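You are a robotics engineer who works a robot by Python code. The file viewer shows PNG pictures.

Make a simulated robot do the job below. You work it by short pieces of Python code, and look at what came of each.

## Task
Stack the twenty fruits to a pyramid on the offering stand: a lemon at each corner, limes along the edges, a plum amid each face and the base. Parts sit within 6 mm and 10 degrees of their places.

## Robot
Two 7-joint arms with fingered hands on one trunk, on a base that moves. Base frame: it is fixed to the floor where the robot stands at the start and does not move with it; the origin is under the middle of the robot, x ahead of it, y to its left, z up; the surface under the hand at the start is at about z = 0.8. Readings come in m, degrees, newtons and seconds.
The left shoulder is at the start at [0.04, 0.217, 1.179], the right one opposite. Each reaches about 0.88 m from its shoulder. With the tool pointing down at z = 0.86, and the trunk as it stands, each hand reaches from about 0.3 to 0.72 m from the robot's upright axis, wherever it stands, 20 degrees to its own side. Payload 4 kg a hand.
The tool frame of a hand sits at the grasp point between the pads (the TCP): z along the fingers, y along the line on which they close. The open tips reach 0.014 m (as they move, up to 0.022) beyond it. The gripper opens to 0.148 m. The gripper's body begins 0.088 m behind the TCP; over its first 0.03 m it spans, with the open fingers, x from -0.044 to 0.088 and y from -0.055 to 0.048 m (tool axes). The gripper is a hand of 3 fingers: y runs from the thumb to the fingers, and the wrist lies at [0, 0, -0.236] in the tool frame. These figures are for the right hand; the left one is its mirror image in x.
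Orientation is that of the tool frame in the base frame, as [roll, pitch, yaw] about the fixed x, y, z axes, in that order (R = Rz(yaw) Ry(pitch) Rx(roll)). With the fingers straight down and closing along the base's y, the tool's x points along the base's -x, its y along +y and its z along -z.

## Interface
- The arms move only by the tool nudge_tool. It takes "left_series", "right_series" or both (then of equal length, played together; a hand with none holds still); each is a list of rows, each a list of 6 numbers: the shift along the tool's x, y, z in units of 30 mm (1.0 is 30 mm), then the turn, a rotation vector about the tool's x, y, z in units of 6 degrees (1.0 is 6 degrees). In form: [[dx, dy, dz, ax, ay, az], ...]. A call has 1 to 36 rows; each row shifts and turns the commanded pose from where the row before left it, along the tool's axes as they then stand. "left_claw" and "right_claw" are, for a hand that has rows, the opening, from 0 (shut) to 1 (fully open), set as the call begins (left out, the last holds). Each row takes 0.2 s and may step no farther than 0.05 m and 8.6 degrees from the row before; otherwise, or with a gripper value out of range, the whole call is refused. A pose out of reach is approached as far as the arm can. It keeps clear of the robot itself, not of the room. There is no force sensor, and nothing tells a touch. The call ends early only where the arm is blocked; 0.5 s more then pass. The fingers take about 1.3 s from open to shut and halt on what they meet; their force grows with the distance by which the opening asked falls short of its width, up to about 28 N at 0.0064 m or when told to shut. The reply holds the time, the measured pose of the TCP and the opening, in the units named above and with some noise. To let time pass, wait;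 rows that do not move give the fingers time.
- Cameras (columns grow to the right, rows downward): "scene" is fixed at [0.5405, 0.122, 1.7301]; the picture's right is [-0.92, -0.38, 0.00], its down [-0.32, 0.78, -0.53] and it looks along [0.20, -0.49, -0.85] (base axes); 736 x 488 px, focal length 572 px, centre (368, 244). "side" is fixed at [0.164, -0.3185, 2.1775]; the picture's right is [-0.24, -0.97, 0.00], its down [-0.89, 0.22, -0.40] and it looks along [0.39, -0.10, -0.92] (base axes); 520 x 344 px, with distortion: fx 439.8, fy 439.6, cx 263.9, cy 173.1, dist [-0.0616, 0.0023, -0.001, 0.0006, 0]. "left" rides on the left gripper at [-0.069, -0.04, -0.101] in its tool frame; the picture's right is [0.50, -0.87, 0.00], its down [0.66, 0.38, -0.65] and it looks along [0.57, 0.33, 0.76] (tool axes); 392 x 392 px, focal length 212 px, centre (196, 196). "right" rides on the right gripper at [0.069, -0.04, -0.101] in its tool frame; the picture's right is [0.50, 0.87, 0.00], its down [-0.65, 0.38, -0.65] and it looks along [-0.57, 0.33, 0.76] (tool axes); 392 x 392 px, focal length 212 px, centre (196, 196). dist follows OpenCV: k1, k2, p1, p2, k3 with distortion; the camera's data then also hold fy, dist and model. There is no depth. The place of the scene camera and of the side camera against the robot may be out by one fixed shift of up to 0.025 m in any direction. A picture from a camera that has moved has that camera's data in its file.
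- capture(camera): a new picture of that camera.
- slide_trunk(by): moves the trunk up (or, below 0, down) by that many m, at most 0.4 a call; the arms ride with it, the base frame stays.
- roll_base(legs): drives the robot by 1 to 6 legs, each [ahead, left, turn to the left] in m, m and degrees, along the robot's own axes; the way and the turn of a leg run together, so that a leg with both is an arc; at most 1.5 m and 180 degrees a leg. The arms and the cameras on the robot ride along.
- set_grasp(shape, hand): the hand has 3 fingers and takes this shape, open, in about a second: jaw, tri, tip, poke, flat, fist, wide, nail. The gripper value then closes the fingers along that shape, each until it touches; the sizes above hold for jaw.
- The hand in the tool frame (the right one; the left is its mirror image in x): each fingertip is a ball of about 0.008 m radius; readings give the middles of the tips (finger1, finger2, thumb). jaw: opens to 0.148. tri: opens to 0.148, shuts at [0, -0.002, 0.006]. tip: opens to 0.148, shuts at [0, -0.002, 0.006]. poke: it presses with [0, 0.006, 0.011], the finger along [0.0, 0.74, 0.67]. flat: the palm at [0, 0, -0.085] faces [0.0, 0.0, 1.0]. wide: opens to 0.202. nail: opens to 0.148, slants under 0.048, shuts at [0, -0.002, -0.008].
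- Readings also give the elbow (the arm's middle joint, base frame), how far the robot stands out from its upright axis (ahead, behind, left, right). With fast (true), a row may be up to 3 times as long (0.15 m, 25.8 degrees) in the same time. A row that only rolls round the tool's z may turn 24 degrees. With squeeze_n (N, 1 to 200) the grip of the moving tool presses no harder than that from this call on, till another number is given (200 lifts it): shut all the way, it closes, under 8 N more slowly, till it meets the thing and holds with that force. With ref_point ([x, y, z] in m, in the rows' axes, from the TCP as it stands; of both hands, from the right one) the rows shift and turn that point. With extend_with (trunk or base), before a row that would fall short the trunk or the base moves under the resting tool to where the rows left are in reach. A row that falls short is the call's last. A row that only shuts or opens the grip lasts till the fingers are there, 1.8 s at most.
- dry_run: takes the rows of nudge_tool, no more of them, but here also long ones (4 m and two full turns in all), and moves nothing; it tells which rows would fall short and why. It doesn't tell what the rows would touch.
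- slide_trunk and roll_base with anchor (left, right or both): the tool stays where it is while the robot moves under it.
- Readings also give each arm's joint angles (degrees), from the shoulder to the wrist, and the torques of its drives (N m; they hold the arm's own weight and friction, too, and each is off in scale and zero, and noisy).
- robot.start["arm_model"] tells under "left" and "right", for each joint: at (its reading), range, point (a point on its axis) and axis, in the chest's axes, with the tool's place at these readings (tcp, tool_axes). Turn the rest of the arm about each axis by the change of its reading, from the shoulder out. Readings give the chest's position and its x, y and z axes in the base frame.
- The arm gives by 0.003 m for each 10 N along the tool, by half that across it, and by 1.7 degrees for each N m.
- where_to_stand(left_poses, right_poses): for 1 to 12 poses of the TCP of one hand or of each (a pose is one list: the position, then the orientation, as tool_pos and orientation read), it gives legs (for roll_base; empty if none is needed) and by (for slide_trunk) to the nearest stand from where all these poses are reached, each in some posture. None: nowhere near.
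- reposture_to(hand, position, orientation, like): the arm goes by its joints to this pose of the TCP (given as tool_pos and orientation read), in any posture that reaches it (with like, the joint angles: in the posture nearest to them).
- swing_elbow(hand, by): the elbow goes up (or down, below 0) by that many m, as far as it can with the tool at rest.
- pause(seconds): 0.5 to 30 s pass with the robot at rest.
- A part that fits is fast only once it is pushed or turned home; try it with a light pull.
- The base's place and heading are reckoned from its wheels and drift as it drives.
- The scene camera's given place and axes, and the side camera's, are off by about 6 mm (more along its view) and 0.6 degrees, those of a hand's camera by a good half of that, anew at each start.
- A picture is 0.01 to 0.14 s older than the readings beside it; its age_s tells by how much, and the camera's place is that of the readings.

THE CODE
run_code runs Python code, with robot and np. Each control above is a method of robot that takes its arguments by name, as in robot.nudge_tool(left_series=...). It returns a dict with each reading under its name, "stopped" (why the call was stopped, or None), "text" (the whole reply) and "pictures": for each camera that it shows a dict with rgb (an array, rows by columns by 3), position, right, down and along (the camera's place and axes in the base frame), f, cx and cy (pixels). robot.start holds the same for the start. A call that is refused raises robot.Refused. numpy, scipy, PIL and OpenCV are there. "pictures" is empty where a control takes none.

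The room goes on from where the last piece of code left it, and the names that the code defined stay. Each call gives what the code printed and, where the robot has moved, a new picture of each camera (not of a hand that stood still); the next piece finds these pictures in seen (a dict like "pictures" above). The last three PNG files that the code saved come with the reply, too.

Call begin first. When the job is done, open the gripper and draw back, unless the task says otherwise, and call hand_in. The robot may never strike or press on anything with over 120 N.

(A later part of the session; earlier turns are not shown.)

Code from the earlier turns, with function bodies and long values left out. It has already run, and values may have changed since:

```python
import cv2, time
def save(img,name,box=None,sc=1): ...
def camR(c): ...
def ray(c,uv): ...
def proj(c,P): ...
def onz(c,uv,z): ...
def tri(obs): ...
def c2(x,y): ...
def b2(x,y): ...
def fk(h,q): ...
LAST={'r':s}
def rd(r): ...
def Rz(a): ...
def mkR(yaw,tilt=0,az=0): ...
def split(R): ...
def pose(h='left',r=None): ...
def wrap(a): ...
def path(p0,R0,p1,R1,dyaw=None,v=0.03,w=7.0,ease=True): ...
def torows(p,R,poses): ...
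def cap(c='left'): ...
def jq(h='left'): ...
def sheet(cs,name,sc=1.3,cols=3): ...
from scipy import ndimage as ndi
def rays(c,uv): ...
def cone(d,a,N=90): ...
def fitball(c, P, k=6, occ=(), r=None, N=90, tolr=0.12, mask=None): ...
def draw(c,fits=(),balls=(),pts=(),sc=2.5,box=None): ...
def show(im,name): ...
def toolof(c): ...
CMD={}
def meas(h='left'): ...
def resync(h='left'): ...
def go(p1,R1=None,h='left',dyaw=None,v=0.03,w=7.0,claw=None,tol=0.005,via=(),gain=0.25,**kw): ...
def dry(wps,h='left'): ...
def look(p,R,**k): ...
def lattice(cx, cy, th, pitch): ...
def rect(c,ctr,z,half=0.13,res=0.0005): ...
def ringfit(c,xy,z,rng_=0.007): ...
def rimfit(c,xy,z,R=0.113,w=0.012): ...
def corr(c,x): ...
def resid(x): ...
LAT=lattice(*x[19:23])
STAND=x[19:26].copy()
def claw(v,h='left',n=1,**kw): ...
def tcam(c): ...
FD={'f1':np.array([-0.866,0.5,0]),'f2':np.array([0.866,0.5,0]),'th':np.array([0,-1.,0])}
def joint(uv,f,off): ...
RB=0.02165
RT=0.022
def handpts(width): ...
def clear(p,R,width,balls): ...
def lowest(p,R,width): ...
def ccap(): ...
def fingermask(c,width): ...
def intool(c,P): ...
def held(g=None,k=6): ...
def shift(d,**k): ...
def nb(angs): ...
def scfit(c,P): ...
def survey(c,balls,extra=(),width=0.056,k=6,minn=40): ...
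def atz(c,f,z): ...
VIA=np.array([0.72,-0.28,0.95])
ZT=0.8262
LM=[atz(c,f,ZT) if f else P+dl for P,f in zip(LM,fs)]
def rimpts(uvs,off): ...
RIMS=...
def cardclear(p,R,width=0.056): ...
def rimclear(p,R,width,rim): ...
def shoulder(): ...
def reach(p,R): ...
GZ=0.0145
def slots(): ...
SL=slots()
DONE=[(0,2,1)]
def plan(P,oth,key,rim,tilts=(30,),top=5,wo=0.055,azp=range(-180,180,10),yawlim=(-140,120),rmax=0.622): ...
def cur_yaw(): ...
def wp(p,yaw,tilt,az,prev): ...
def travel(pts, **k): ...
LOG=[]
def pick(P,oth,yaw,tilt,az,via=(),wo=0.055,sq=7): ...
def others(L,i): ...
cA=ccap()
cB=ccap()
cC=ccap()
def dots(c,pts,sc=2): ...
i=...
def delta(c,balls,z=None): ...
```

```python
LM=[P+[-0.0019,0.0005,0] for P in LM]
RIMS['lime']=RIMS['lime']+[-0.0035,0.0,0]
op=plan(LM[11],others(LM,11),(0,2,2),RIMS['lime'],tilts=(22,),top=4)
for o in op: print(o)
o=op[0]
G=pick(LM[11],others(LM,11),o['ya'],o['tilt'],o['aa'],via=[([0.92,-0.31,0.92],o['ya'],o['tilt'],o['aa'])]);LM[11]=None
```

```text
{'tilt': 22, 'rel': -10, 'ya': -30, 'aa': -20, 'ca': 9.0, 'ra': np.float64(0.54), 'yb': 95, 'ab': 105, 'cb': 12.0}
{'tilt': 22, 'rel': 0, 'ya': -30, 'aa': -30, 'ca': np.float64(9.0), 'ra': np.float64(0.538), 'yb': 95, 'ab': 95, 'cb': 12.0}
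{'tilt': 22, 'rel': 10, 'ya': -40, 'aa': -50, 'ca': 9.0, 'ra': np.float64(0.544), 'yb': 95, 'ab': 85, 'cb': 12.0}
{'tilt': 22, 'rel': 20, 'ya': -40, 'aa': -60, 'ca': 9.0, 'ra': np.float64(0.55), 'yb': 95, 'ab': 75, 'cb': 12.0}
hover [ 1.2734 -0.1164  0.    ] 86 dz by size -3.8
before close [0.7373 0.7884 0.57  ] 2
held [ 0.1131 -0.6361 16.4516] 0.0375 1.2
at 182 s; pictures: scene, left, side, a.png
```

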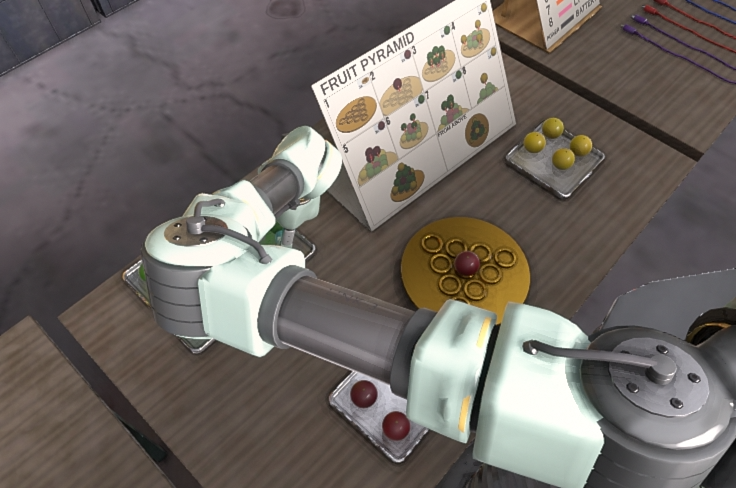

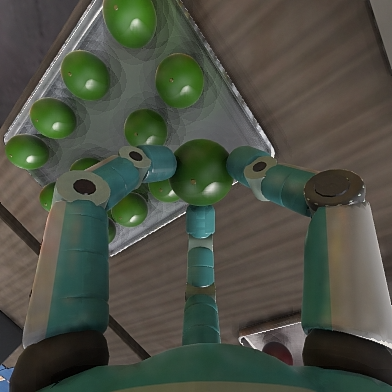

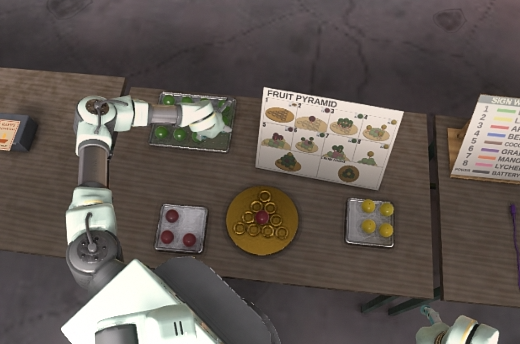

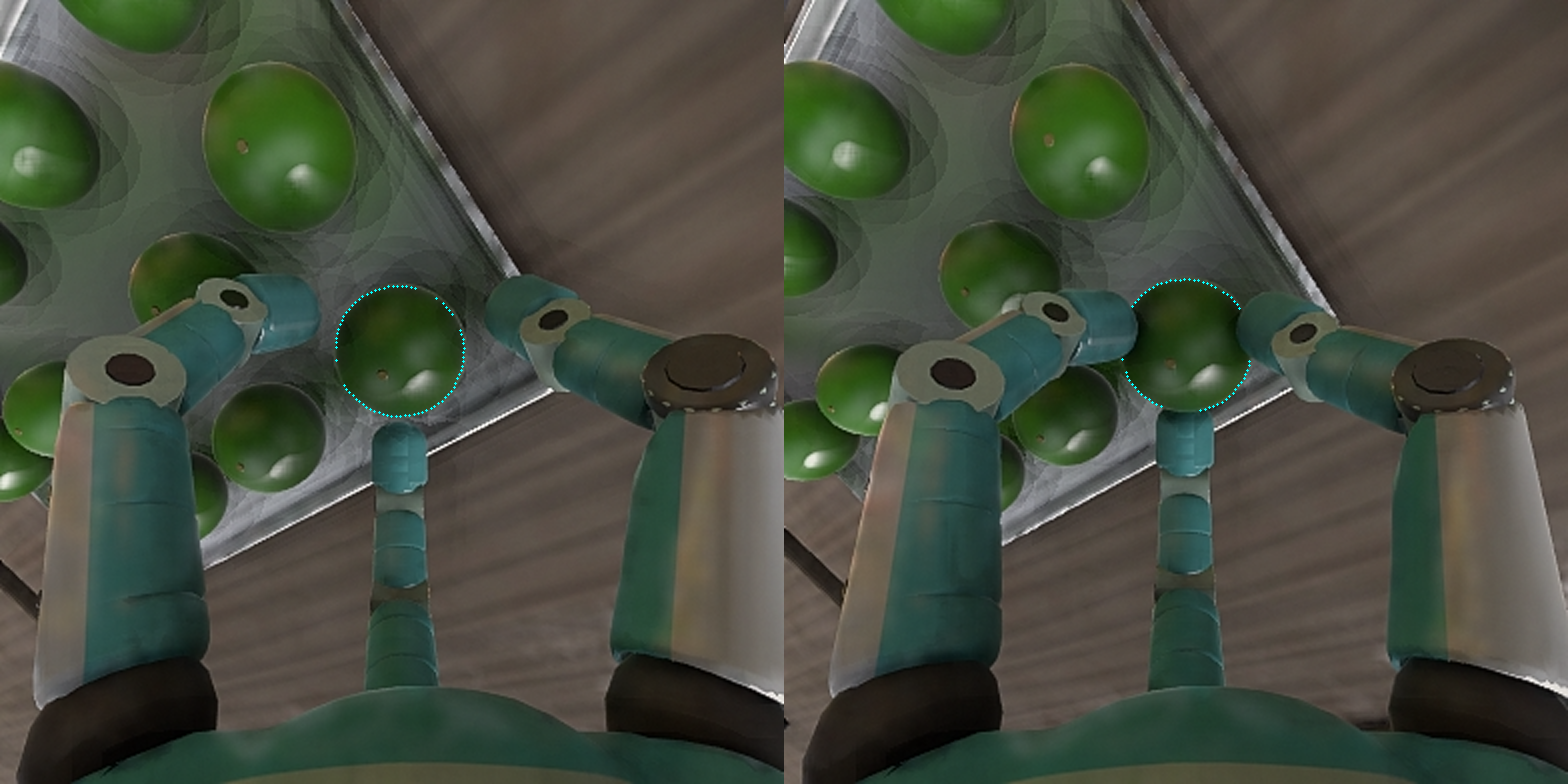

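```python
for _ in range(2):
    rd(robot.pause(seconds=2));c,f,g=held(G);print(g*1000,LAST['r']['left_gripper_width'])
def ringvis(c,k,occ,mask):
    t=np.arange(16)*2*np.pi/16;Q=np.c_[LAT[k]+0.02*np.c_[np.cos(t),np.sin(t)],np.full(16,STAND[4])]
    if ((Q-c['position'])@c['along']).min()<0.03: return False
    uv=proj(c,Q)
    if uv.min()<8 or uv.max()>384 or uv[:,1].max()>330 or mask[uv[:,1].astype(int),uv[:,0].astype(int)].any(): return False
    d=Q-c['position'];d/=np.linalg.norm(d,axis=1)[:,None]
    for P in occ:
        w=P-c['position'];D=np.linalg.norm(w)
        if (np.arccos(d@w/D)<np.arcsin(RT/D)).any(): return False
    return True
def landmark(c,heldP=None,width=0.041,k=3):
    B=[SL[q] for q in DONE];ex=[] if heldP is None else [heldP]
    fs=survey(c,B,ex,width,k=k,minn=32);obs=[(P,f['d'],0.00035*np.sqrt(90/f['n'])) for P,f in zip(B,fs) if f]
    m=fingermask(c,width)
    for q in LAT:
        if (0,)+q not in DONE and ringvis(c,q,B+ex,m):
            p,s_=ringfit(c,LAT[q],STAND[4],0.002)
            if p is not None and s_>3:
                d=np.r_[p,STAND[4]]-c['position'];obs.append((np.r_[LAT[q],STAND[4]],d/np.linalg.norm(d),0.0006))
    dl=np.zeros(3)
    for it in range(5):
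        A=np.eye(3)/0.0007**2;b=np.zeros(3)
        for P,d,s_ in obs:
            M=np.eye(3)-np.outer(d,d);res=np.linalg.norm(M@(P-c['position']-dl));w=1/s_**2/(1+(res/0.001)**2)
            A+=w*M;b+=w*M@(P-c['position'])
        dl=np.linalg.solve(A,b)
    return dl,fs,len(obs)
def where(g0):
    c,f,g=held(g0,k=4)
    if g is None or np.linalg.norm(g-g0)>0.003: g=g0;print('  (held fit doubtful)')
    P=c['tp']+c['tR']@g;dl,fs,n=landmark(c,P)
    return c,f,g,P+dl,dl,fs,n
def approach(key,yaw,tilt,az,G,via=(),out=0.0006,dz=0.0012):
    T=SL[key];R=mkR(yaw,tilt,az);up=np.array([0,0,1.])*0.55-R[:,2]*0.45
    N=[T-SL[k] for k in DONE if k[0]==key[0] and np.linalg.norm(SL[k]-T)<0.05]
    o=np.sum(N,0) if N else np.zeros(3);o=o/np.linalg.norm(o) if N else o
    A=T+o*out+[0,0,dz];up=np.array([0,0,1.])+0.2*o
    travel(list(via)+[(A-R@G+up*0.06,yaw,tilt,az),(A-R@G+up*0.025,yaw,tilt,az)],v=0.025)
    t=dry([(A-R@G,R)])
    if not t.startswith('every row'): raise RuntimeError(t)
    c,f,G,P,dl,fs,n=where(G);print('high',G*1000,'lm',dl*1000,n)
    go(A-R@G+up*0.005,R,v=0.008)
    c,f,G,P,dl,fs,n=where(G);e=P-(A+up*0.005);print('near',e*1000,'lm',dl*1000,n)
    shift(-up*0.005-e*0.5)
    for it in range(5):
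        c,f,g,P,dl,fs,n=where(G);e=P-A;print(' at',e*1000,'lm',dl*1000,n,'g',g*1000)
        if (np.linalg.norm(e[:2])<0.0009 and -0.0012<e[2]<0.0008) or it==4: break
        shift(-e*0.7)
    LOG[:]=[draw(c,[f]+fs,sc=2)];sheet(LOG,'a.png',1,1)
    return e
def release(key,wr=0.048):
    T=SL[key];p,R=CMD['left']
    r=claw((wr+0.001)/0.148);r=rd(robot.pause(seconds=0.7));w=r['left_gripper_width']
    c=ccap();dl,fs,n=landmark(c,T,wr);f=survey(c,[T],[SL[k] for k in DONE],wr,k=6)[0]
    print('released',w,None if f is None else (atz(c,f,T[2]-dl[2])+dl-T)*1000)
    LOG.append(draw(c,[f]+fs,sc=2));sheet(LOG,'a.png',1,2)
    if f is None or np.linalg.norm(atz(c,f,T[2]-dl[2])+dl-T)>0.004: raise RuntimeError('not seated?')
    b=-R[:,2]*0.7+np.array([0,0,0.3])
    go(p+b*0.018,v=0.005)
    DONE.append(key)
    go(p+b*0.03+[0,0,0.035],v=0.015,claw=0.38)
    c=ccap();dl,fs,n=landmark(c,None,0.055,k=5)
    print('after',{k:np.round((atz(c,f,SL[k][2]-dl[2])+dl-SL[k])[:2]*1000,1).tolist() for k,f in zip(DONE,fs) if f})
    LOG.append(draw(c,fs,sc=2));sheet(LOG,'a.png',0.7,3)
e=approach((0,2,2),o['yb'],o['tilt'],o['ab'],G,via=[(VIA,20,10,0)])
```

```text
[ 0.031  -0.7921 16.5042] 0.0375
[ 0.031  -0.7951 16.5074] 0.0375
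high [ 0.0146 -0.8856 17.0496] lm [-1.1919 -0.7642  0.1878] 3
near [-1.3825  0.4414  1.0278] lm [-0.2445 -0.894  -0.0217] 2
 at [-1.375  -0.0334 -0.3651] lm [-0.4367 -0.9663 -0.015 ] 1 g [-0.0924 -0.5215 16.9028]
 at [ 0.0459 -0.2212  0.279 ] lm [-0.6947 -0.7476  0.0287] 2 g [-0.0957 -0.5373 16.9018]
at 195 s; pictures: scene, left, side, a.png
```

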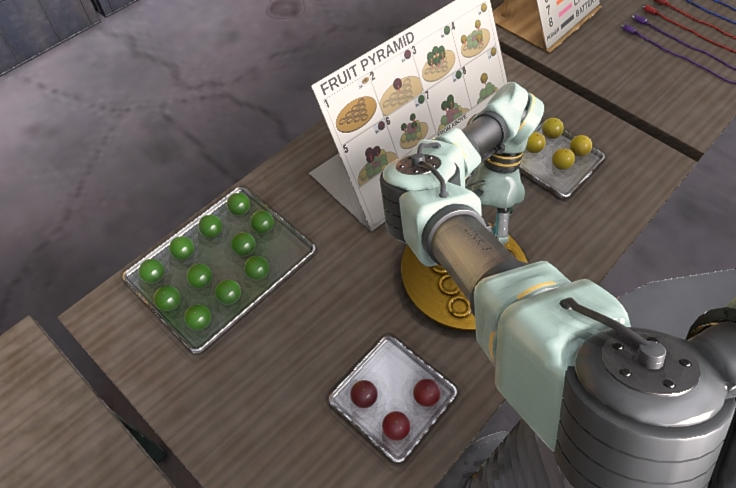

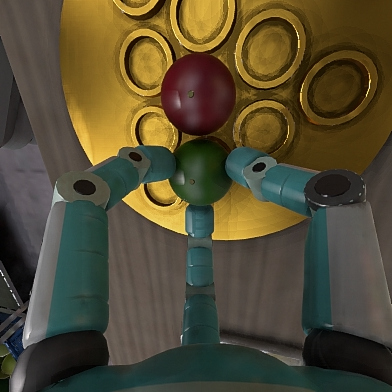

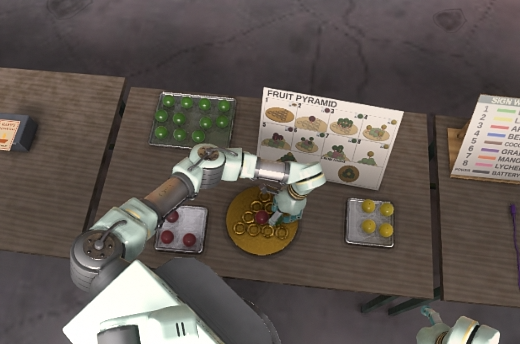

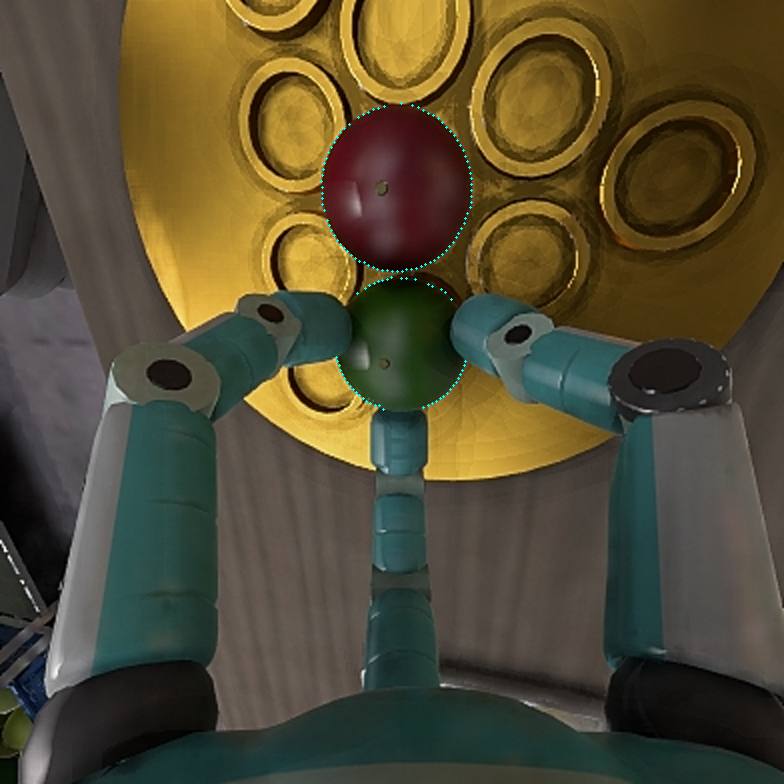

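```python
release((0,2,2))
op=plan(LM[10],others(LM,10),(0,1,1),RIMS['lime'],tilts=(25,28),top=4)
for o in op: print(o)
```

```text
released 0.0484 [0.2634 0.2674 0.    ]
after {(0, 2, 1): [-0.1, 0.0], (0, 2, 2): [0.1, 0.0]}
{'tilt': 28, 'rel': 90, 'ya': 80, 'aa': -10, 'ca': 9.0, 'ra': np.float64(0.521), 'yb': -110, 'ab': 160, 'cb': np.float64(5.0)}
{'tilt': 28, 'rel': -150, 'ya': -140, 'aa': 10, 'ca': np.float64(7.5), 'ra': np.float64(0.539), 'yb': 10, 'ab': 160, 'cb': np.float64(5.0)}
{'tilt': 28, 'rel': -160, 'ya': -140, 'aa': 20, 'ca': 9.0, 'ra': np.float64(0.552), 'yb': 15, 'ab': 175, 'cb': np.float64(4.3)}
{'tilt': 28, 'rel': 100, 'ya': 80, 'aa': -20, 'ca': 9.0, 'ra': np.float64(0.517), 'yb': -115, 'ab': 145, 'cb': np.float64(4.5)}
at 201 s; pictures: scene, left, side, a.png
```

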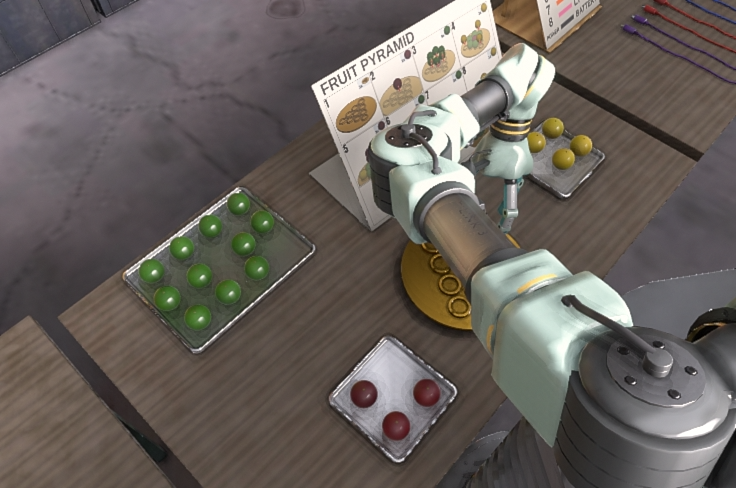

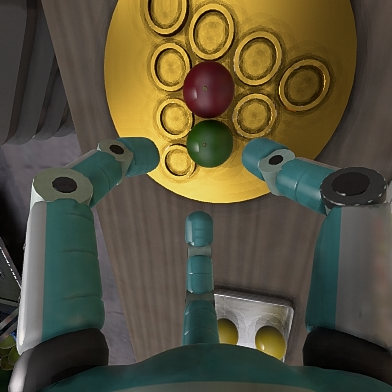

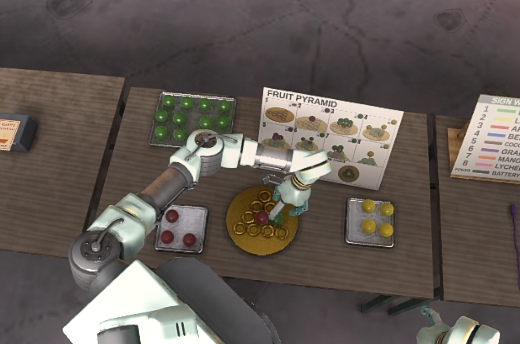

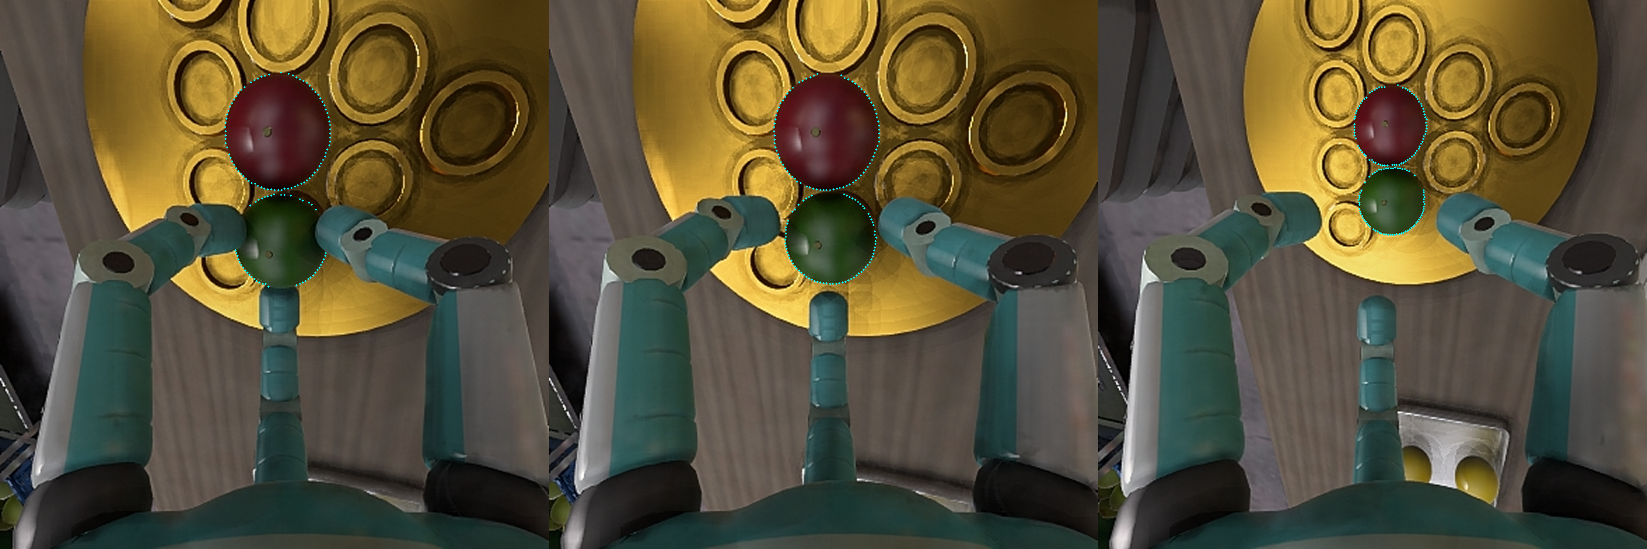

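```python
GZ=0.014
def fetch(L,i,key,o,via1=None,via2=None):
    v1=[(VIA,(cur_yaw()+o['ya'])/2,10,-20)] if via1 is None else via1
    G=pick(L[i],others(L,i),o['ya'],o['tilt'],o['aa'],via=v1+[(L[i]+[-0.02,0.005,0.10],o['ya'],o['tilt'],o['aa'])]);L[i]=None
    PICKLOG=LOG[-1].copy()
    v2=[(VIA+[0,0,0.02*key[0]],(o['ya']+o['yb'])/2,5,-20)] if via2 is None else via2
    e=approach(key,o['yb'],o['tilt'],o['ab'],G,via=v2)
    sheet([PICKLOG,LOG[0]],'a.png',1,2)
    return G,e
o=op[0]
G,e=fetch(LM,10,(0,1,1),o);print(jq())
```

```text
hover [0.9264 1.046  0.    ] 63 dz by size 0.2
before close [0.3902 0.4809 0.9593] 0
held [ 0.5558 -0.2872 16.0403] 0.037 -2.0
high [-0.0941 -0.453  16.2226] lm [-0.6823 -0.487  -0.0357] 1
near [ 1.8662 -0.5785 -1.2232] lm [-0.7606 -0.1951  0.1471] 1
 at [ 0.1959 -0.6857 -0.9258] lm [ 0.525  0.062 -0.137] 1 g [-0.3407 -0.1345 15.9743]
[68.1, 25.9, -98.8, 58.0, -96.6, 89.0, -142.9]
at 226 s; pictures: scene, left, side, a.png
```

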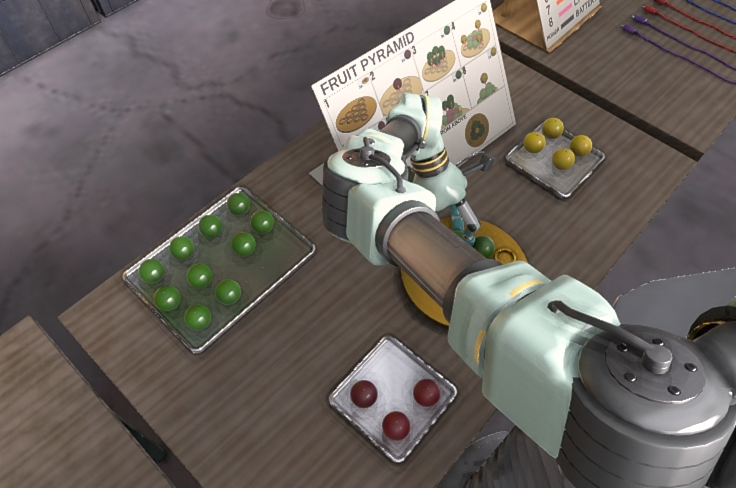

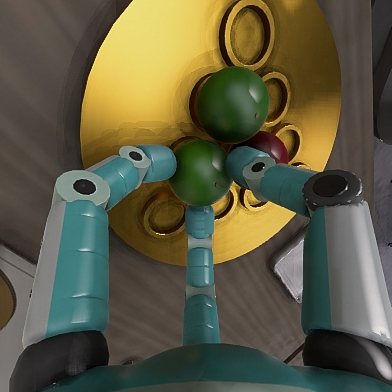

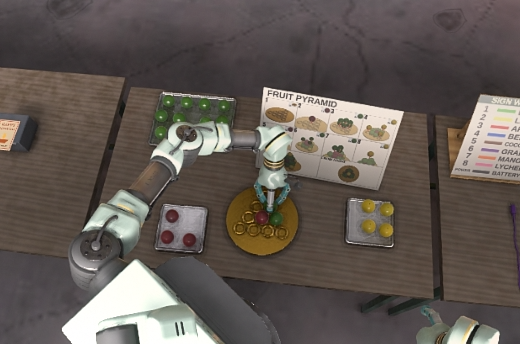

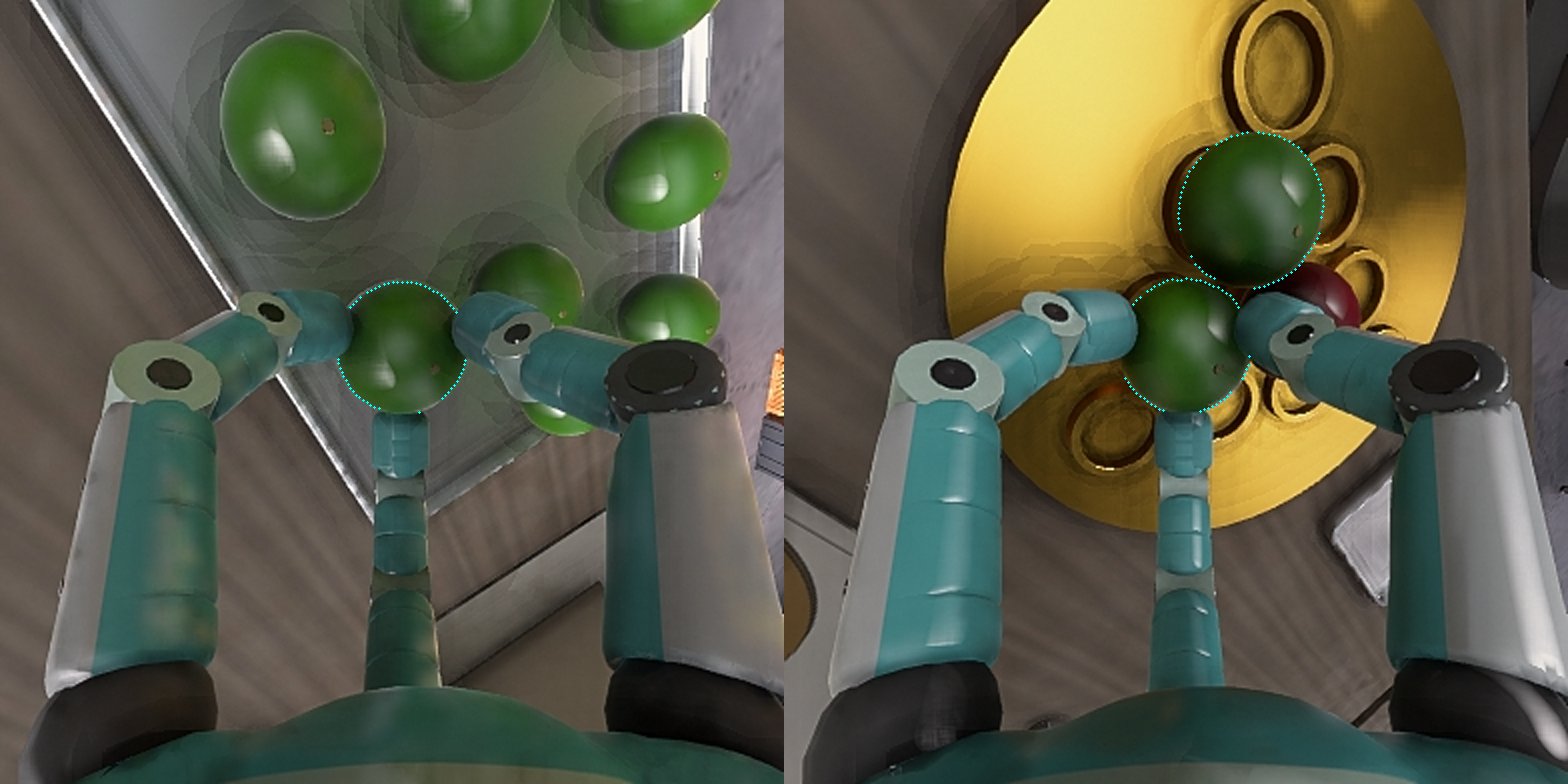

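```python
release((0,1,1))
op=plan(LM[9],others(LM,9),(0,3,2),RIMS['lime'],tilts=(28,),top=4)
for o in op: print(o)
```

```text
released 0.0499 [-0.1569 -0.182   0.    ]
after {(0, 2, 1): [-0.1, 0.0], (0, 2, 2): [-0.0, 0.1], (0, 1, 1): [0.1, -1.9]}
{'tilt': 28, 'rel': -30, 'ya': -40, 'aa': -10, 'ca': 9.0, 'ra': np.float64(0.52), 'yb': -50, 'ab': -20, 'cb': np.float64(4.6)}
{'tilt': 28, 'rel': 90, 'ya': 80, 'aa': -10, 'ca': 9.0, 'ra': np.float64(0.52), 'yb': 70, 'ab': -20, 'cb': np.float64(4.6)}
{'tilt': 28, 'rel': -20, 'ya': -40, 'aa': -20, 'ca': 9.0, 'ra': np.float64(0.519), 'yb': -55, 'ab': -35, 'cb': np.float64(4.1)}
{'tilt': 28, 'rel': 100, 'ya': 80, 'aa': -20, 'ca': 9.0, 'ra': np.float64(0.519), 'yb': 65, 'ab': -35, 'cb': np.float64(4.1)}
at 231 s; pictures: scene, left, side, a.png
```

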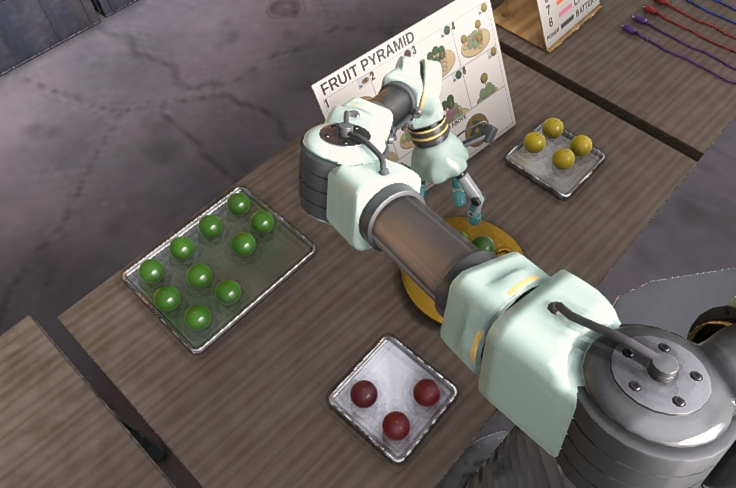

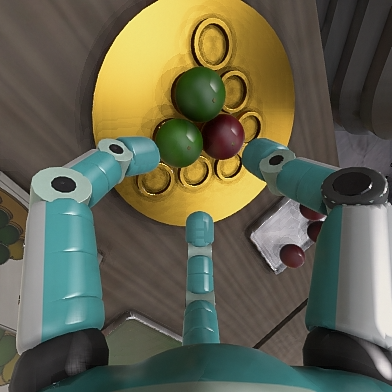

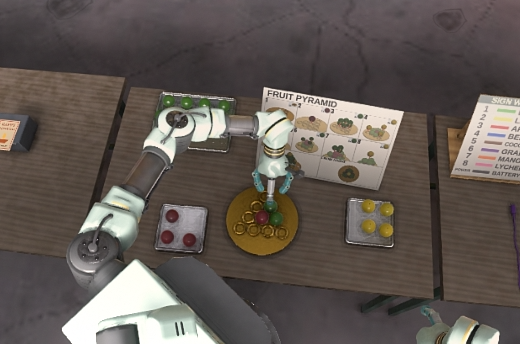

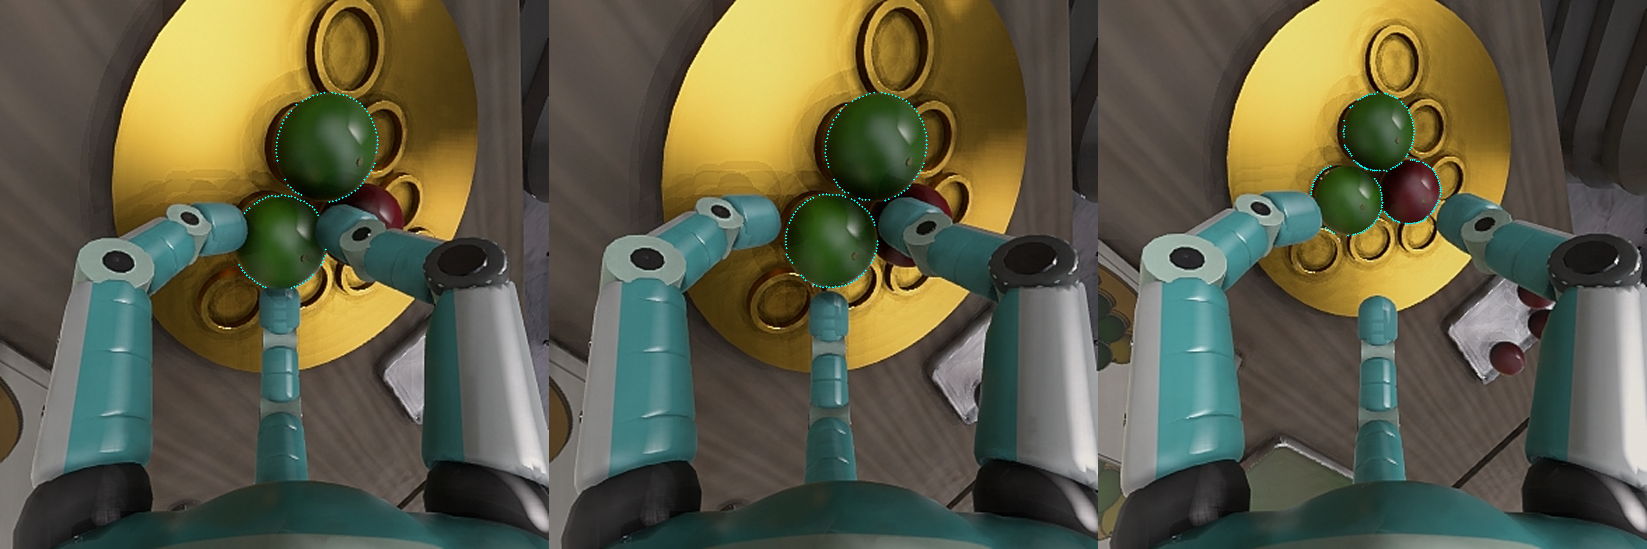

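```python
o=op[0]
print(dry([(VIA,mkR(-75,10,-20)),(LM[9]+[0,0,0.02],mkR(o['ya'],28,o['aa'])),(VIA,mkR(-45,5,-20)),(SL[(0,3,2)]+[0,0,0.07],mkR(o['yb'],28,o['ab'])),(SL[(0,3,2)]+[0,0,0.01],mkR(o['yb'],28,o['ab']))]))
G,e=fetch(LM,9,(0,3,2),o);print(jq())
```

```text
every row is in reach
left fingertips at the last pose, as now bent (base frame): [[0.567, -0.441, 0.868], [0.533, -0.396, 0.843], [0.512, -0.454, 0.843]]
hover [ 0.4888 -0.2695  0.    ] 68 dz by size -3.3
before close [0.2867 0.6516 0.358 ] 0
held [-0.5666  0.0648 16.4036] 0.037 2.7
high [-2.1991 -1.0182 14.61  ] lm [ 0.6191 -0.7051 -0.2278] 4
near [0.088  0.0623 0.6165] lm [ 0.1039  0.6384 -0.078 ] 4
  (held fit doubtful)
 at [0.5553 0.2529 0.8167] lm [ 0.2493 -0.5432 -0.3753] 4 g [-2.6619 -1.0438 14.3722]
  (held fit doubtful)
 at [ 0.1259 -0.1632  0.1765] lm [-0.2393 -0.4189 -0.6522] 4 g [-2.6619 -1.0438 14.3722]
[77.7, 10.4, -129.2, 111.0, -164.3, 100.0, 5.0]
at 254 s; pictures: scene, left, side, a.png
```

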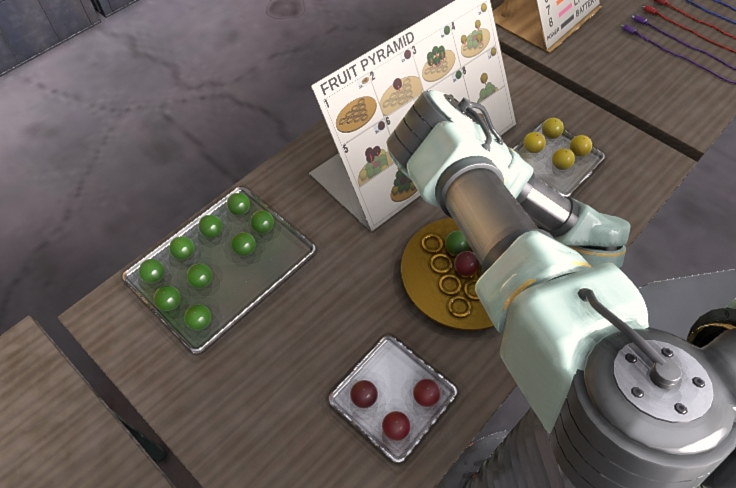

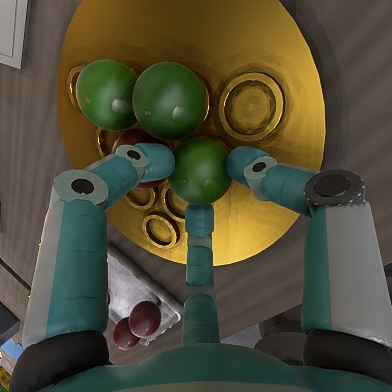

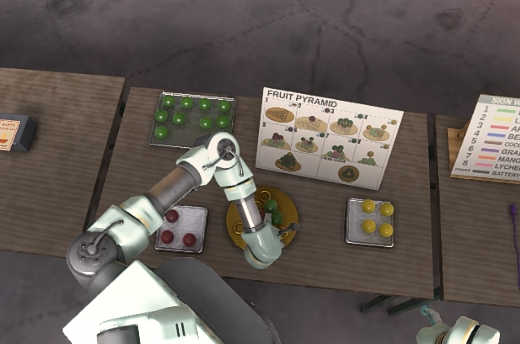

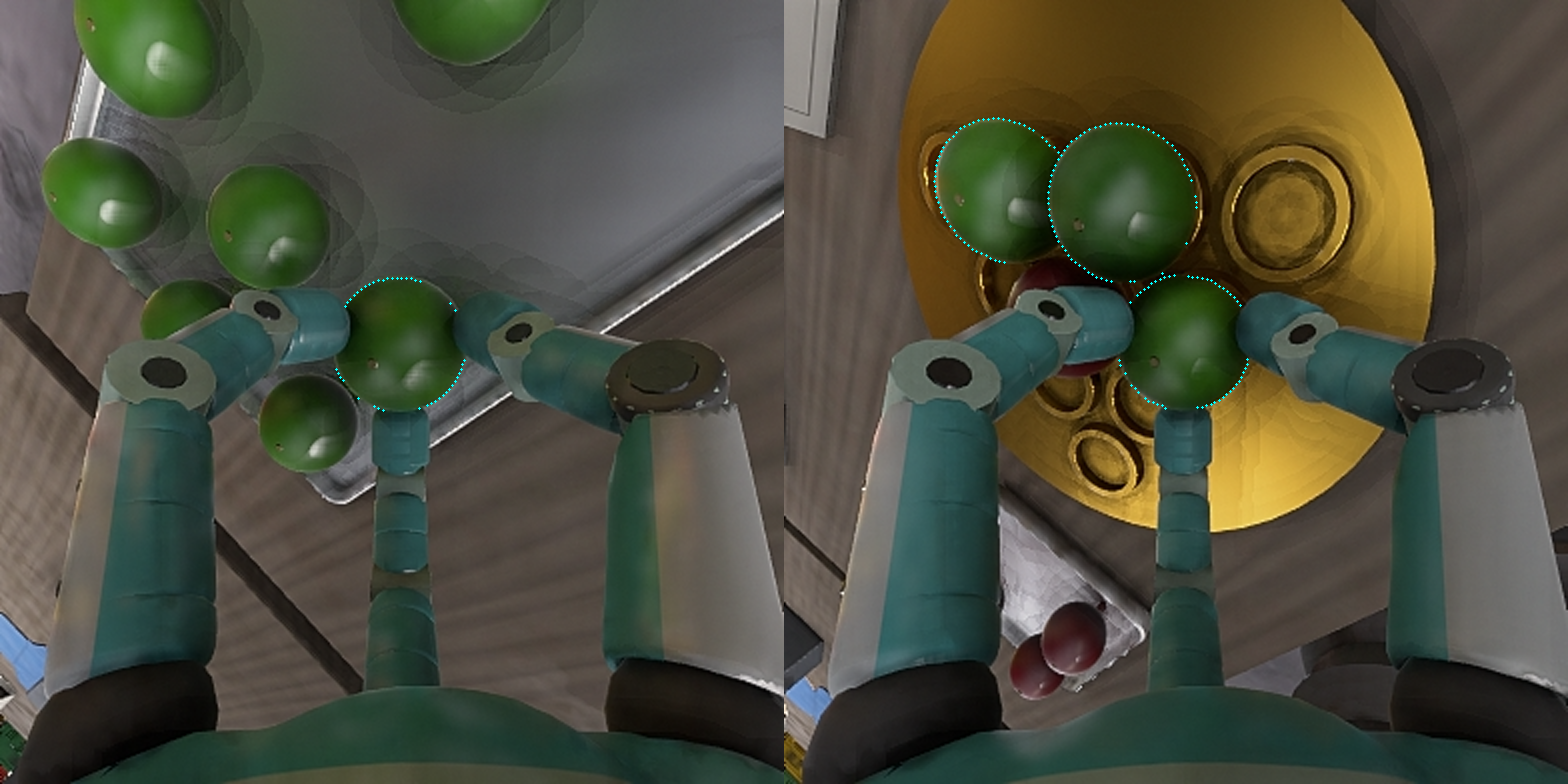

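```python
def edges(c,d,a,kk,occ,mask,D,N=120):
    if '_f' not in c: c['_f']=ndi.gaussian_filter(c['rgb'].astype(float),(0.6,0.6,0))
    img=c['_f'];H,W=img.shape[:2];px=(d@c['along'])**1.5/c['f']
    off=np.arange(-kk-1,kk+1.01,0.2);dirs=cone(d,a+off*px,N)
    uv=proj(c,c['position']+dirs.reshape(-1,3)).reshape(N,-1,2)
    pr=np.stack([ndi.map_coordinates(img[...,i],[uv[...,1]-0.5,uv[...,0]-0.5],order=1,mode='nearest') for i in range(3)],-1)
    g=pr[:,4:]-pr[:,:-4];gl=g.mean(-1);gc=g-gl[...,None]
    G=ndi.gaussian_filter1d(np.sqrt(0.5*gl**2+(gc**2).sum(-1)),1.5,axis=1)
    E=[];Wt=[]
    for i in range(N):
        pk=[j for j in range(2,G.shape[1]-2) if G[i,j]>=G[i,j-1] and G[i,j]>G[i,j+1] and G[i,j]>1.8]
        for j in sorted(pk,key=lambda j:-G[i,j])[:3]:
            dj=0.5*(G[i,j-1]-G[i,j+1])/(G[i,j-1]-2*G[i,j]+G[i,j+1])
            e=dirs[i,j+2]+dj*(dirs[i,j+3]-dirs[i,j+1])/2;e/=np.linalg.norm(e);u=uv[i,j+2]
            if not(2<u[0]<W-2 and 2<u[1]<H-2): continue
            if mask is not None and mask[int(u[1]),int(u[0])]: continue
            if any(np.linalg.norm(Q-c['position'])<D and np.arccos(np.clip(e@(Q-c['position'])/np.linalg.norm(Q-c['position']),-1,1))<np.arcsin(min(1,rq/np.linalg.norm(Q-c['position'])))+1.5*px for Q,rq in occ): continue
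            E.append(e);Wt.append(min(G[i,j],6))
    return np.array(E),np.array(Wt),px
def fitfix(c,P,k=4,occ=(),mask=None,r=None):
    r=r or RB;v=P-c['position'];D=np.linalg.norm(v);d=v/D;a0=np.arcsin(r/D)
    E,Wt,px=edges(c,d,a0,k+1,occ,mask,D)
    if len(E)<15: return None
    e1=np.cross(d,[0.3,0.5,0.81]);e1/=np.linalg.norm(e1);e2=np.cross(d,e1)
    g=np.arange(-k,k+0.01,0.3)*px;X,Y=np.meshgrid(g,g);C=d+X.ravel()[:,None]*e1+Y.ravel()[:,None]*e2;C/=np.linalg.norm(C,axis=1)[:,None]
    ang=np.arccos(np.clip(C@E.T,-1,1));best=-1
    for da in (-0.5,-0.25,0,0.25):
        S=(Wt*np.exp(-(((ang-a0)/px-da)**2)/0.3)).sum(1);j=np.argmax(S)
        if S[j]>best: best=S[j];d=C[j];a=a0+da*px
    for _ in range(6):
        an=np.arccos(np.clip(E@d,-1,1));res=(an-a)/px;w=np.sqrt(Wt)/(1+(res/0.35)**2)*(abs(res)<0.9)
        rad=(E-np.outer(E@d,d));rad/=np.linalg.norm(rad,axis=1)[:,None]
        J=np.vstack([np.c_[rad@e1,rad@e2,np.ones(len(E))]*w[:,None],[[0,0,6.]],[[.5,0,0]],[[0,.5,0]]]);b=np.r_[res*w,6*(a0-a)/px,0,0]
        s_=np.linalg.lstsq(J,b,rcond=None)[0];d=d+(s_[0]*e1+s_[1]*e2)*px;d/=np.linalg.norm(d);a+=s_[2]*px
    res=(np.arccos(np.clip(E@d,-1,1))-a)/px;inl=abs(res)<0.6
    return dict(d=d,a=a,uv=proj(c,c['position']+E[inl]),n=int(inl.sum()*0.75),rms=float(np.sqrt((res[inl]**2).mean())),P=c['position']+d*D,Ps=c['position']+d*r/np.sin(a),cuv=proj(c,c['position']+d)[0],dc=camR(c)@d,da=(a-a0)/px)
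def survey(c,balls,extra=(),width=0.056,k=6,minn=35):
    m=fingermask(c,width) if 'tp' in c else None;out=[]
    for i,P in enumerate(balls):
        f=None
        if P is not None:
            v=P-c['position'];u=proj(c,P)[0]
            if v@c['along']>0.05 and 15<u[0]<377 and 15<u[1]<330:
                f=fitfix(c,P,k=k,occ=[(Q,RT) for Q in list(balls)+list(extra) if Q is not None and Q is not P],mask=m)
                if f and f['n']<minn: f=None
        out.append(f)
    return out
def held(g=None,k=6):
    c=ccap();g=np.array([0,0,GZ+0.0015]) if g is None else g;m=fingermask(c,0.038)
    for it in range(2):
        f=fitfix(c,c['tp']+c['tR']@g,k=k if it==0 else 2,mask=m)
        if f is None or f['n']<25: return c,None,None
        g0=intool(c,f['P']);d=c['tR'].T@f['d'];t=-(g0[:2]@d[:2])/(d[:2]@d[:2]);f['slide']=t;g=g0+d*t
    return c,f,g
c,f,g=held();print(g*1000,f['n'],f['da'],f['slide'],LAST['r']['left_fingertips'])
c,f,g,P,dl,fs,n=where(g);print((P-SL[(0,3,2)])*1000,dl*1000,n,[ff and round(ff['da'],2) for ff in fs])
show(draw(c,[f]+fs,sc=5,box=(60,40,300,260)),'a.png')
```

```text
[ 0.1878 -0.3507 18.3618] 36 0.3221307248494446 0.00020335759473711458 [[-0.0225, 0.0131, 0.0055], [0.021, 0.0119, 0.0061], [-0.0001, -0.0265, 0.0048]]
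[-0.0485  2.0394 -3.3714] [-0.3047 -0.2759 -0.8   ] 4 [None, np.float64(0.26), np.float64(0.0)]
at 254 s; pictures: a.png
```

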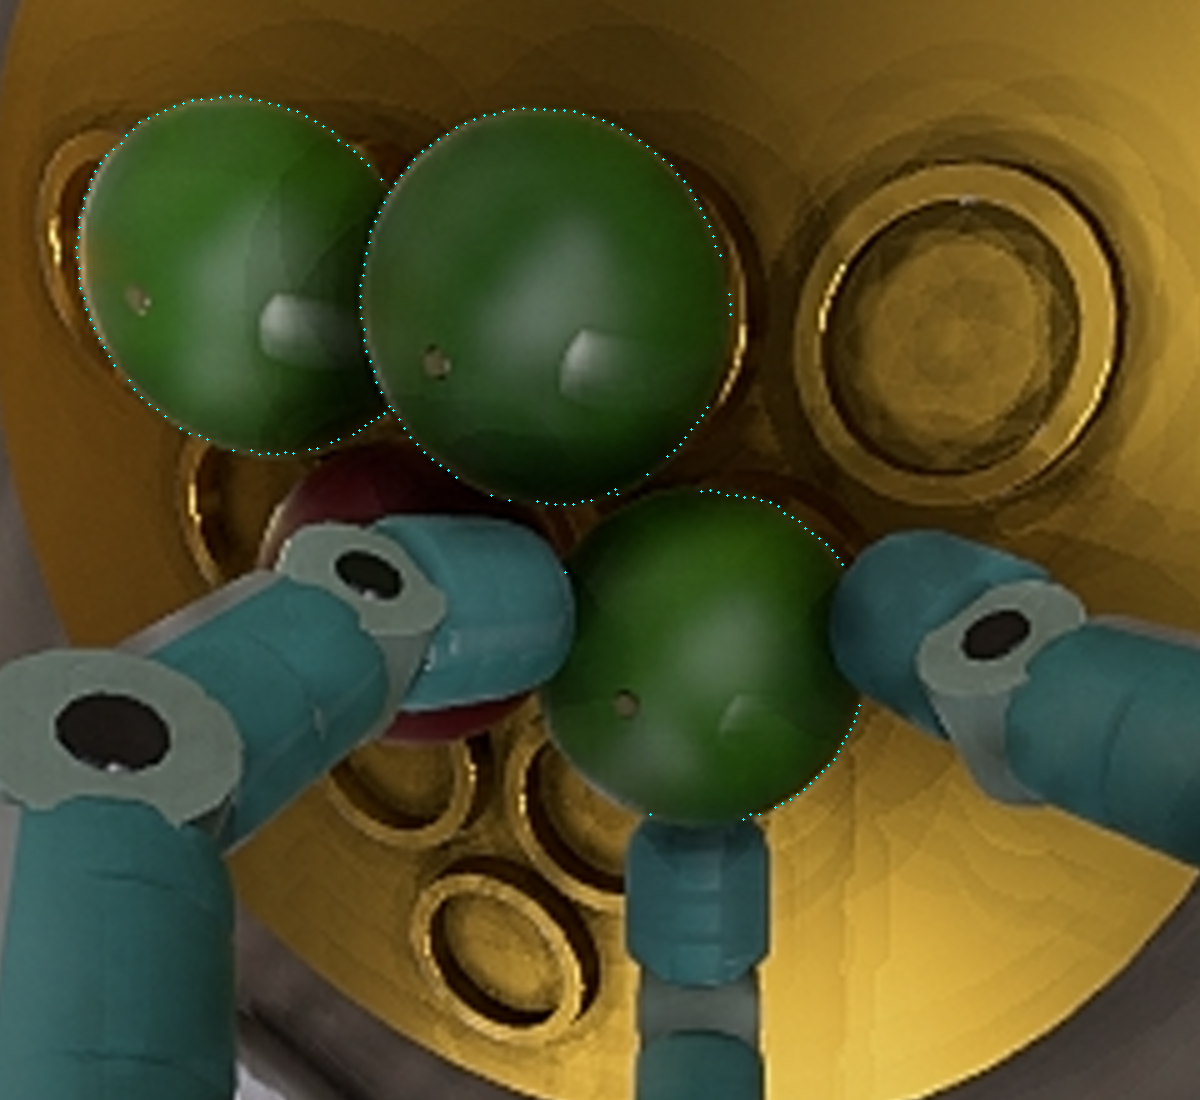

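```python
def held(g=None,k=5):
    c=ccap();r=LAST['r'];w=r['left_gripper_width'];m=fingermask(c,0.038)
    tips=np.array(r['left_fingertips']);rr=np.array([tips[j]@FD[n] for j,n in enumerate(('f1','f2','th'))])
    ctr=(2/3)*sum((rr[j]-rr.mean())*FD[n] for j,n in enumerate(('f1','f2','th')))
    rm=0.5*rr.mean()+0.5*(w/2+0.0067);zf=0.0053+np.sqrt(max(0.0283**2-rm**2,1e-6))
    g=np.array([0,0,GZ+0.002]) if g is None else g
    for it in range(2):
        f=fitfix(c,c['tp']+c['tR']@g,k=k if it==0 else 2,mask=m)
        if f is None or f['n']<25: return c,None,None
        o_=intool(c,c['position']);d=c['tR'].T@f['d']
        Ds=np.linalg.norm(f['Ps']-c['position']);Da=((0.6*ctr[:2]-o_[:2])@d[:2])/(d[:2]@d[:2]);Dz=(zf-o_[2])/d[2]
        ws=np.array([1/1.0**2,1/1.3**2,1/1.6**2]);D=ws@[Ds,Da,Dz]/ws.sum();g=o_+d*D
        f['slide']=0;f['D']=np.round(np.array([Ds,Da,Dz])*1000,1)
    return c,f,g
c,f,g=held();print(g*1000,f['n'],f['D'],f['cuv'])
shift(np.array([0,0,0.004]))
c,f,g=held();print(g*1000,f['n'],f['D'],f['cuv'],LAST['r']['left_gripper_width'])
c,f,g,P,dl,fs,n=where(g);print((P-SL[(0,3,2)])*1000,dl*1000,n)
show(draw(c,[f]+fs,sc=5,box=(60,40,300,260)),'a.png')
```

```text
[-1.1132 -0.5357 16.3832] 51 [140.3 142.  142.8] [199.9794 172.1116]
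[-1.0271 -0.7611 16.6666] 47 [141.  141.8 142.4] [200.3352 171.8085] 0.0371
[-0.1704  2.0137  0.6478] [-0.6624  0.9207 -0.1803] 4
at 255 s; pictures: scene, side, a.png
```

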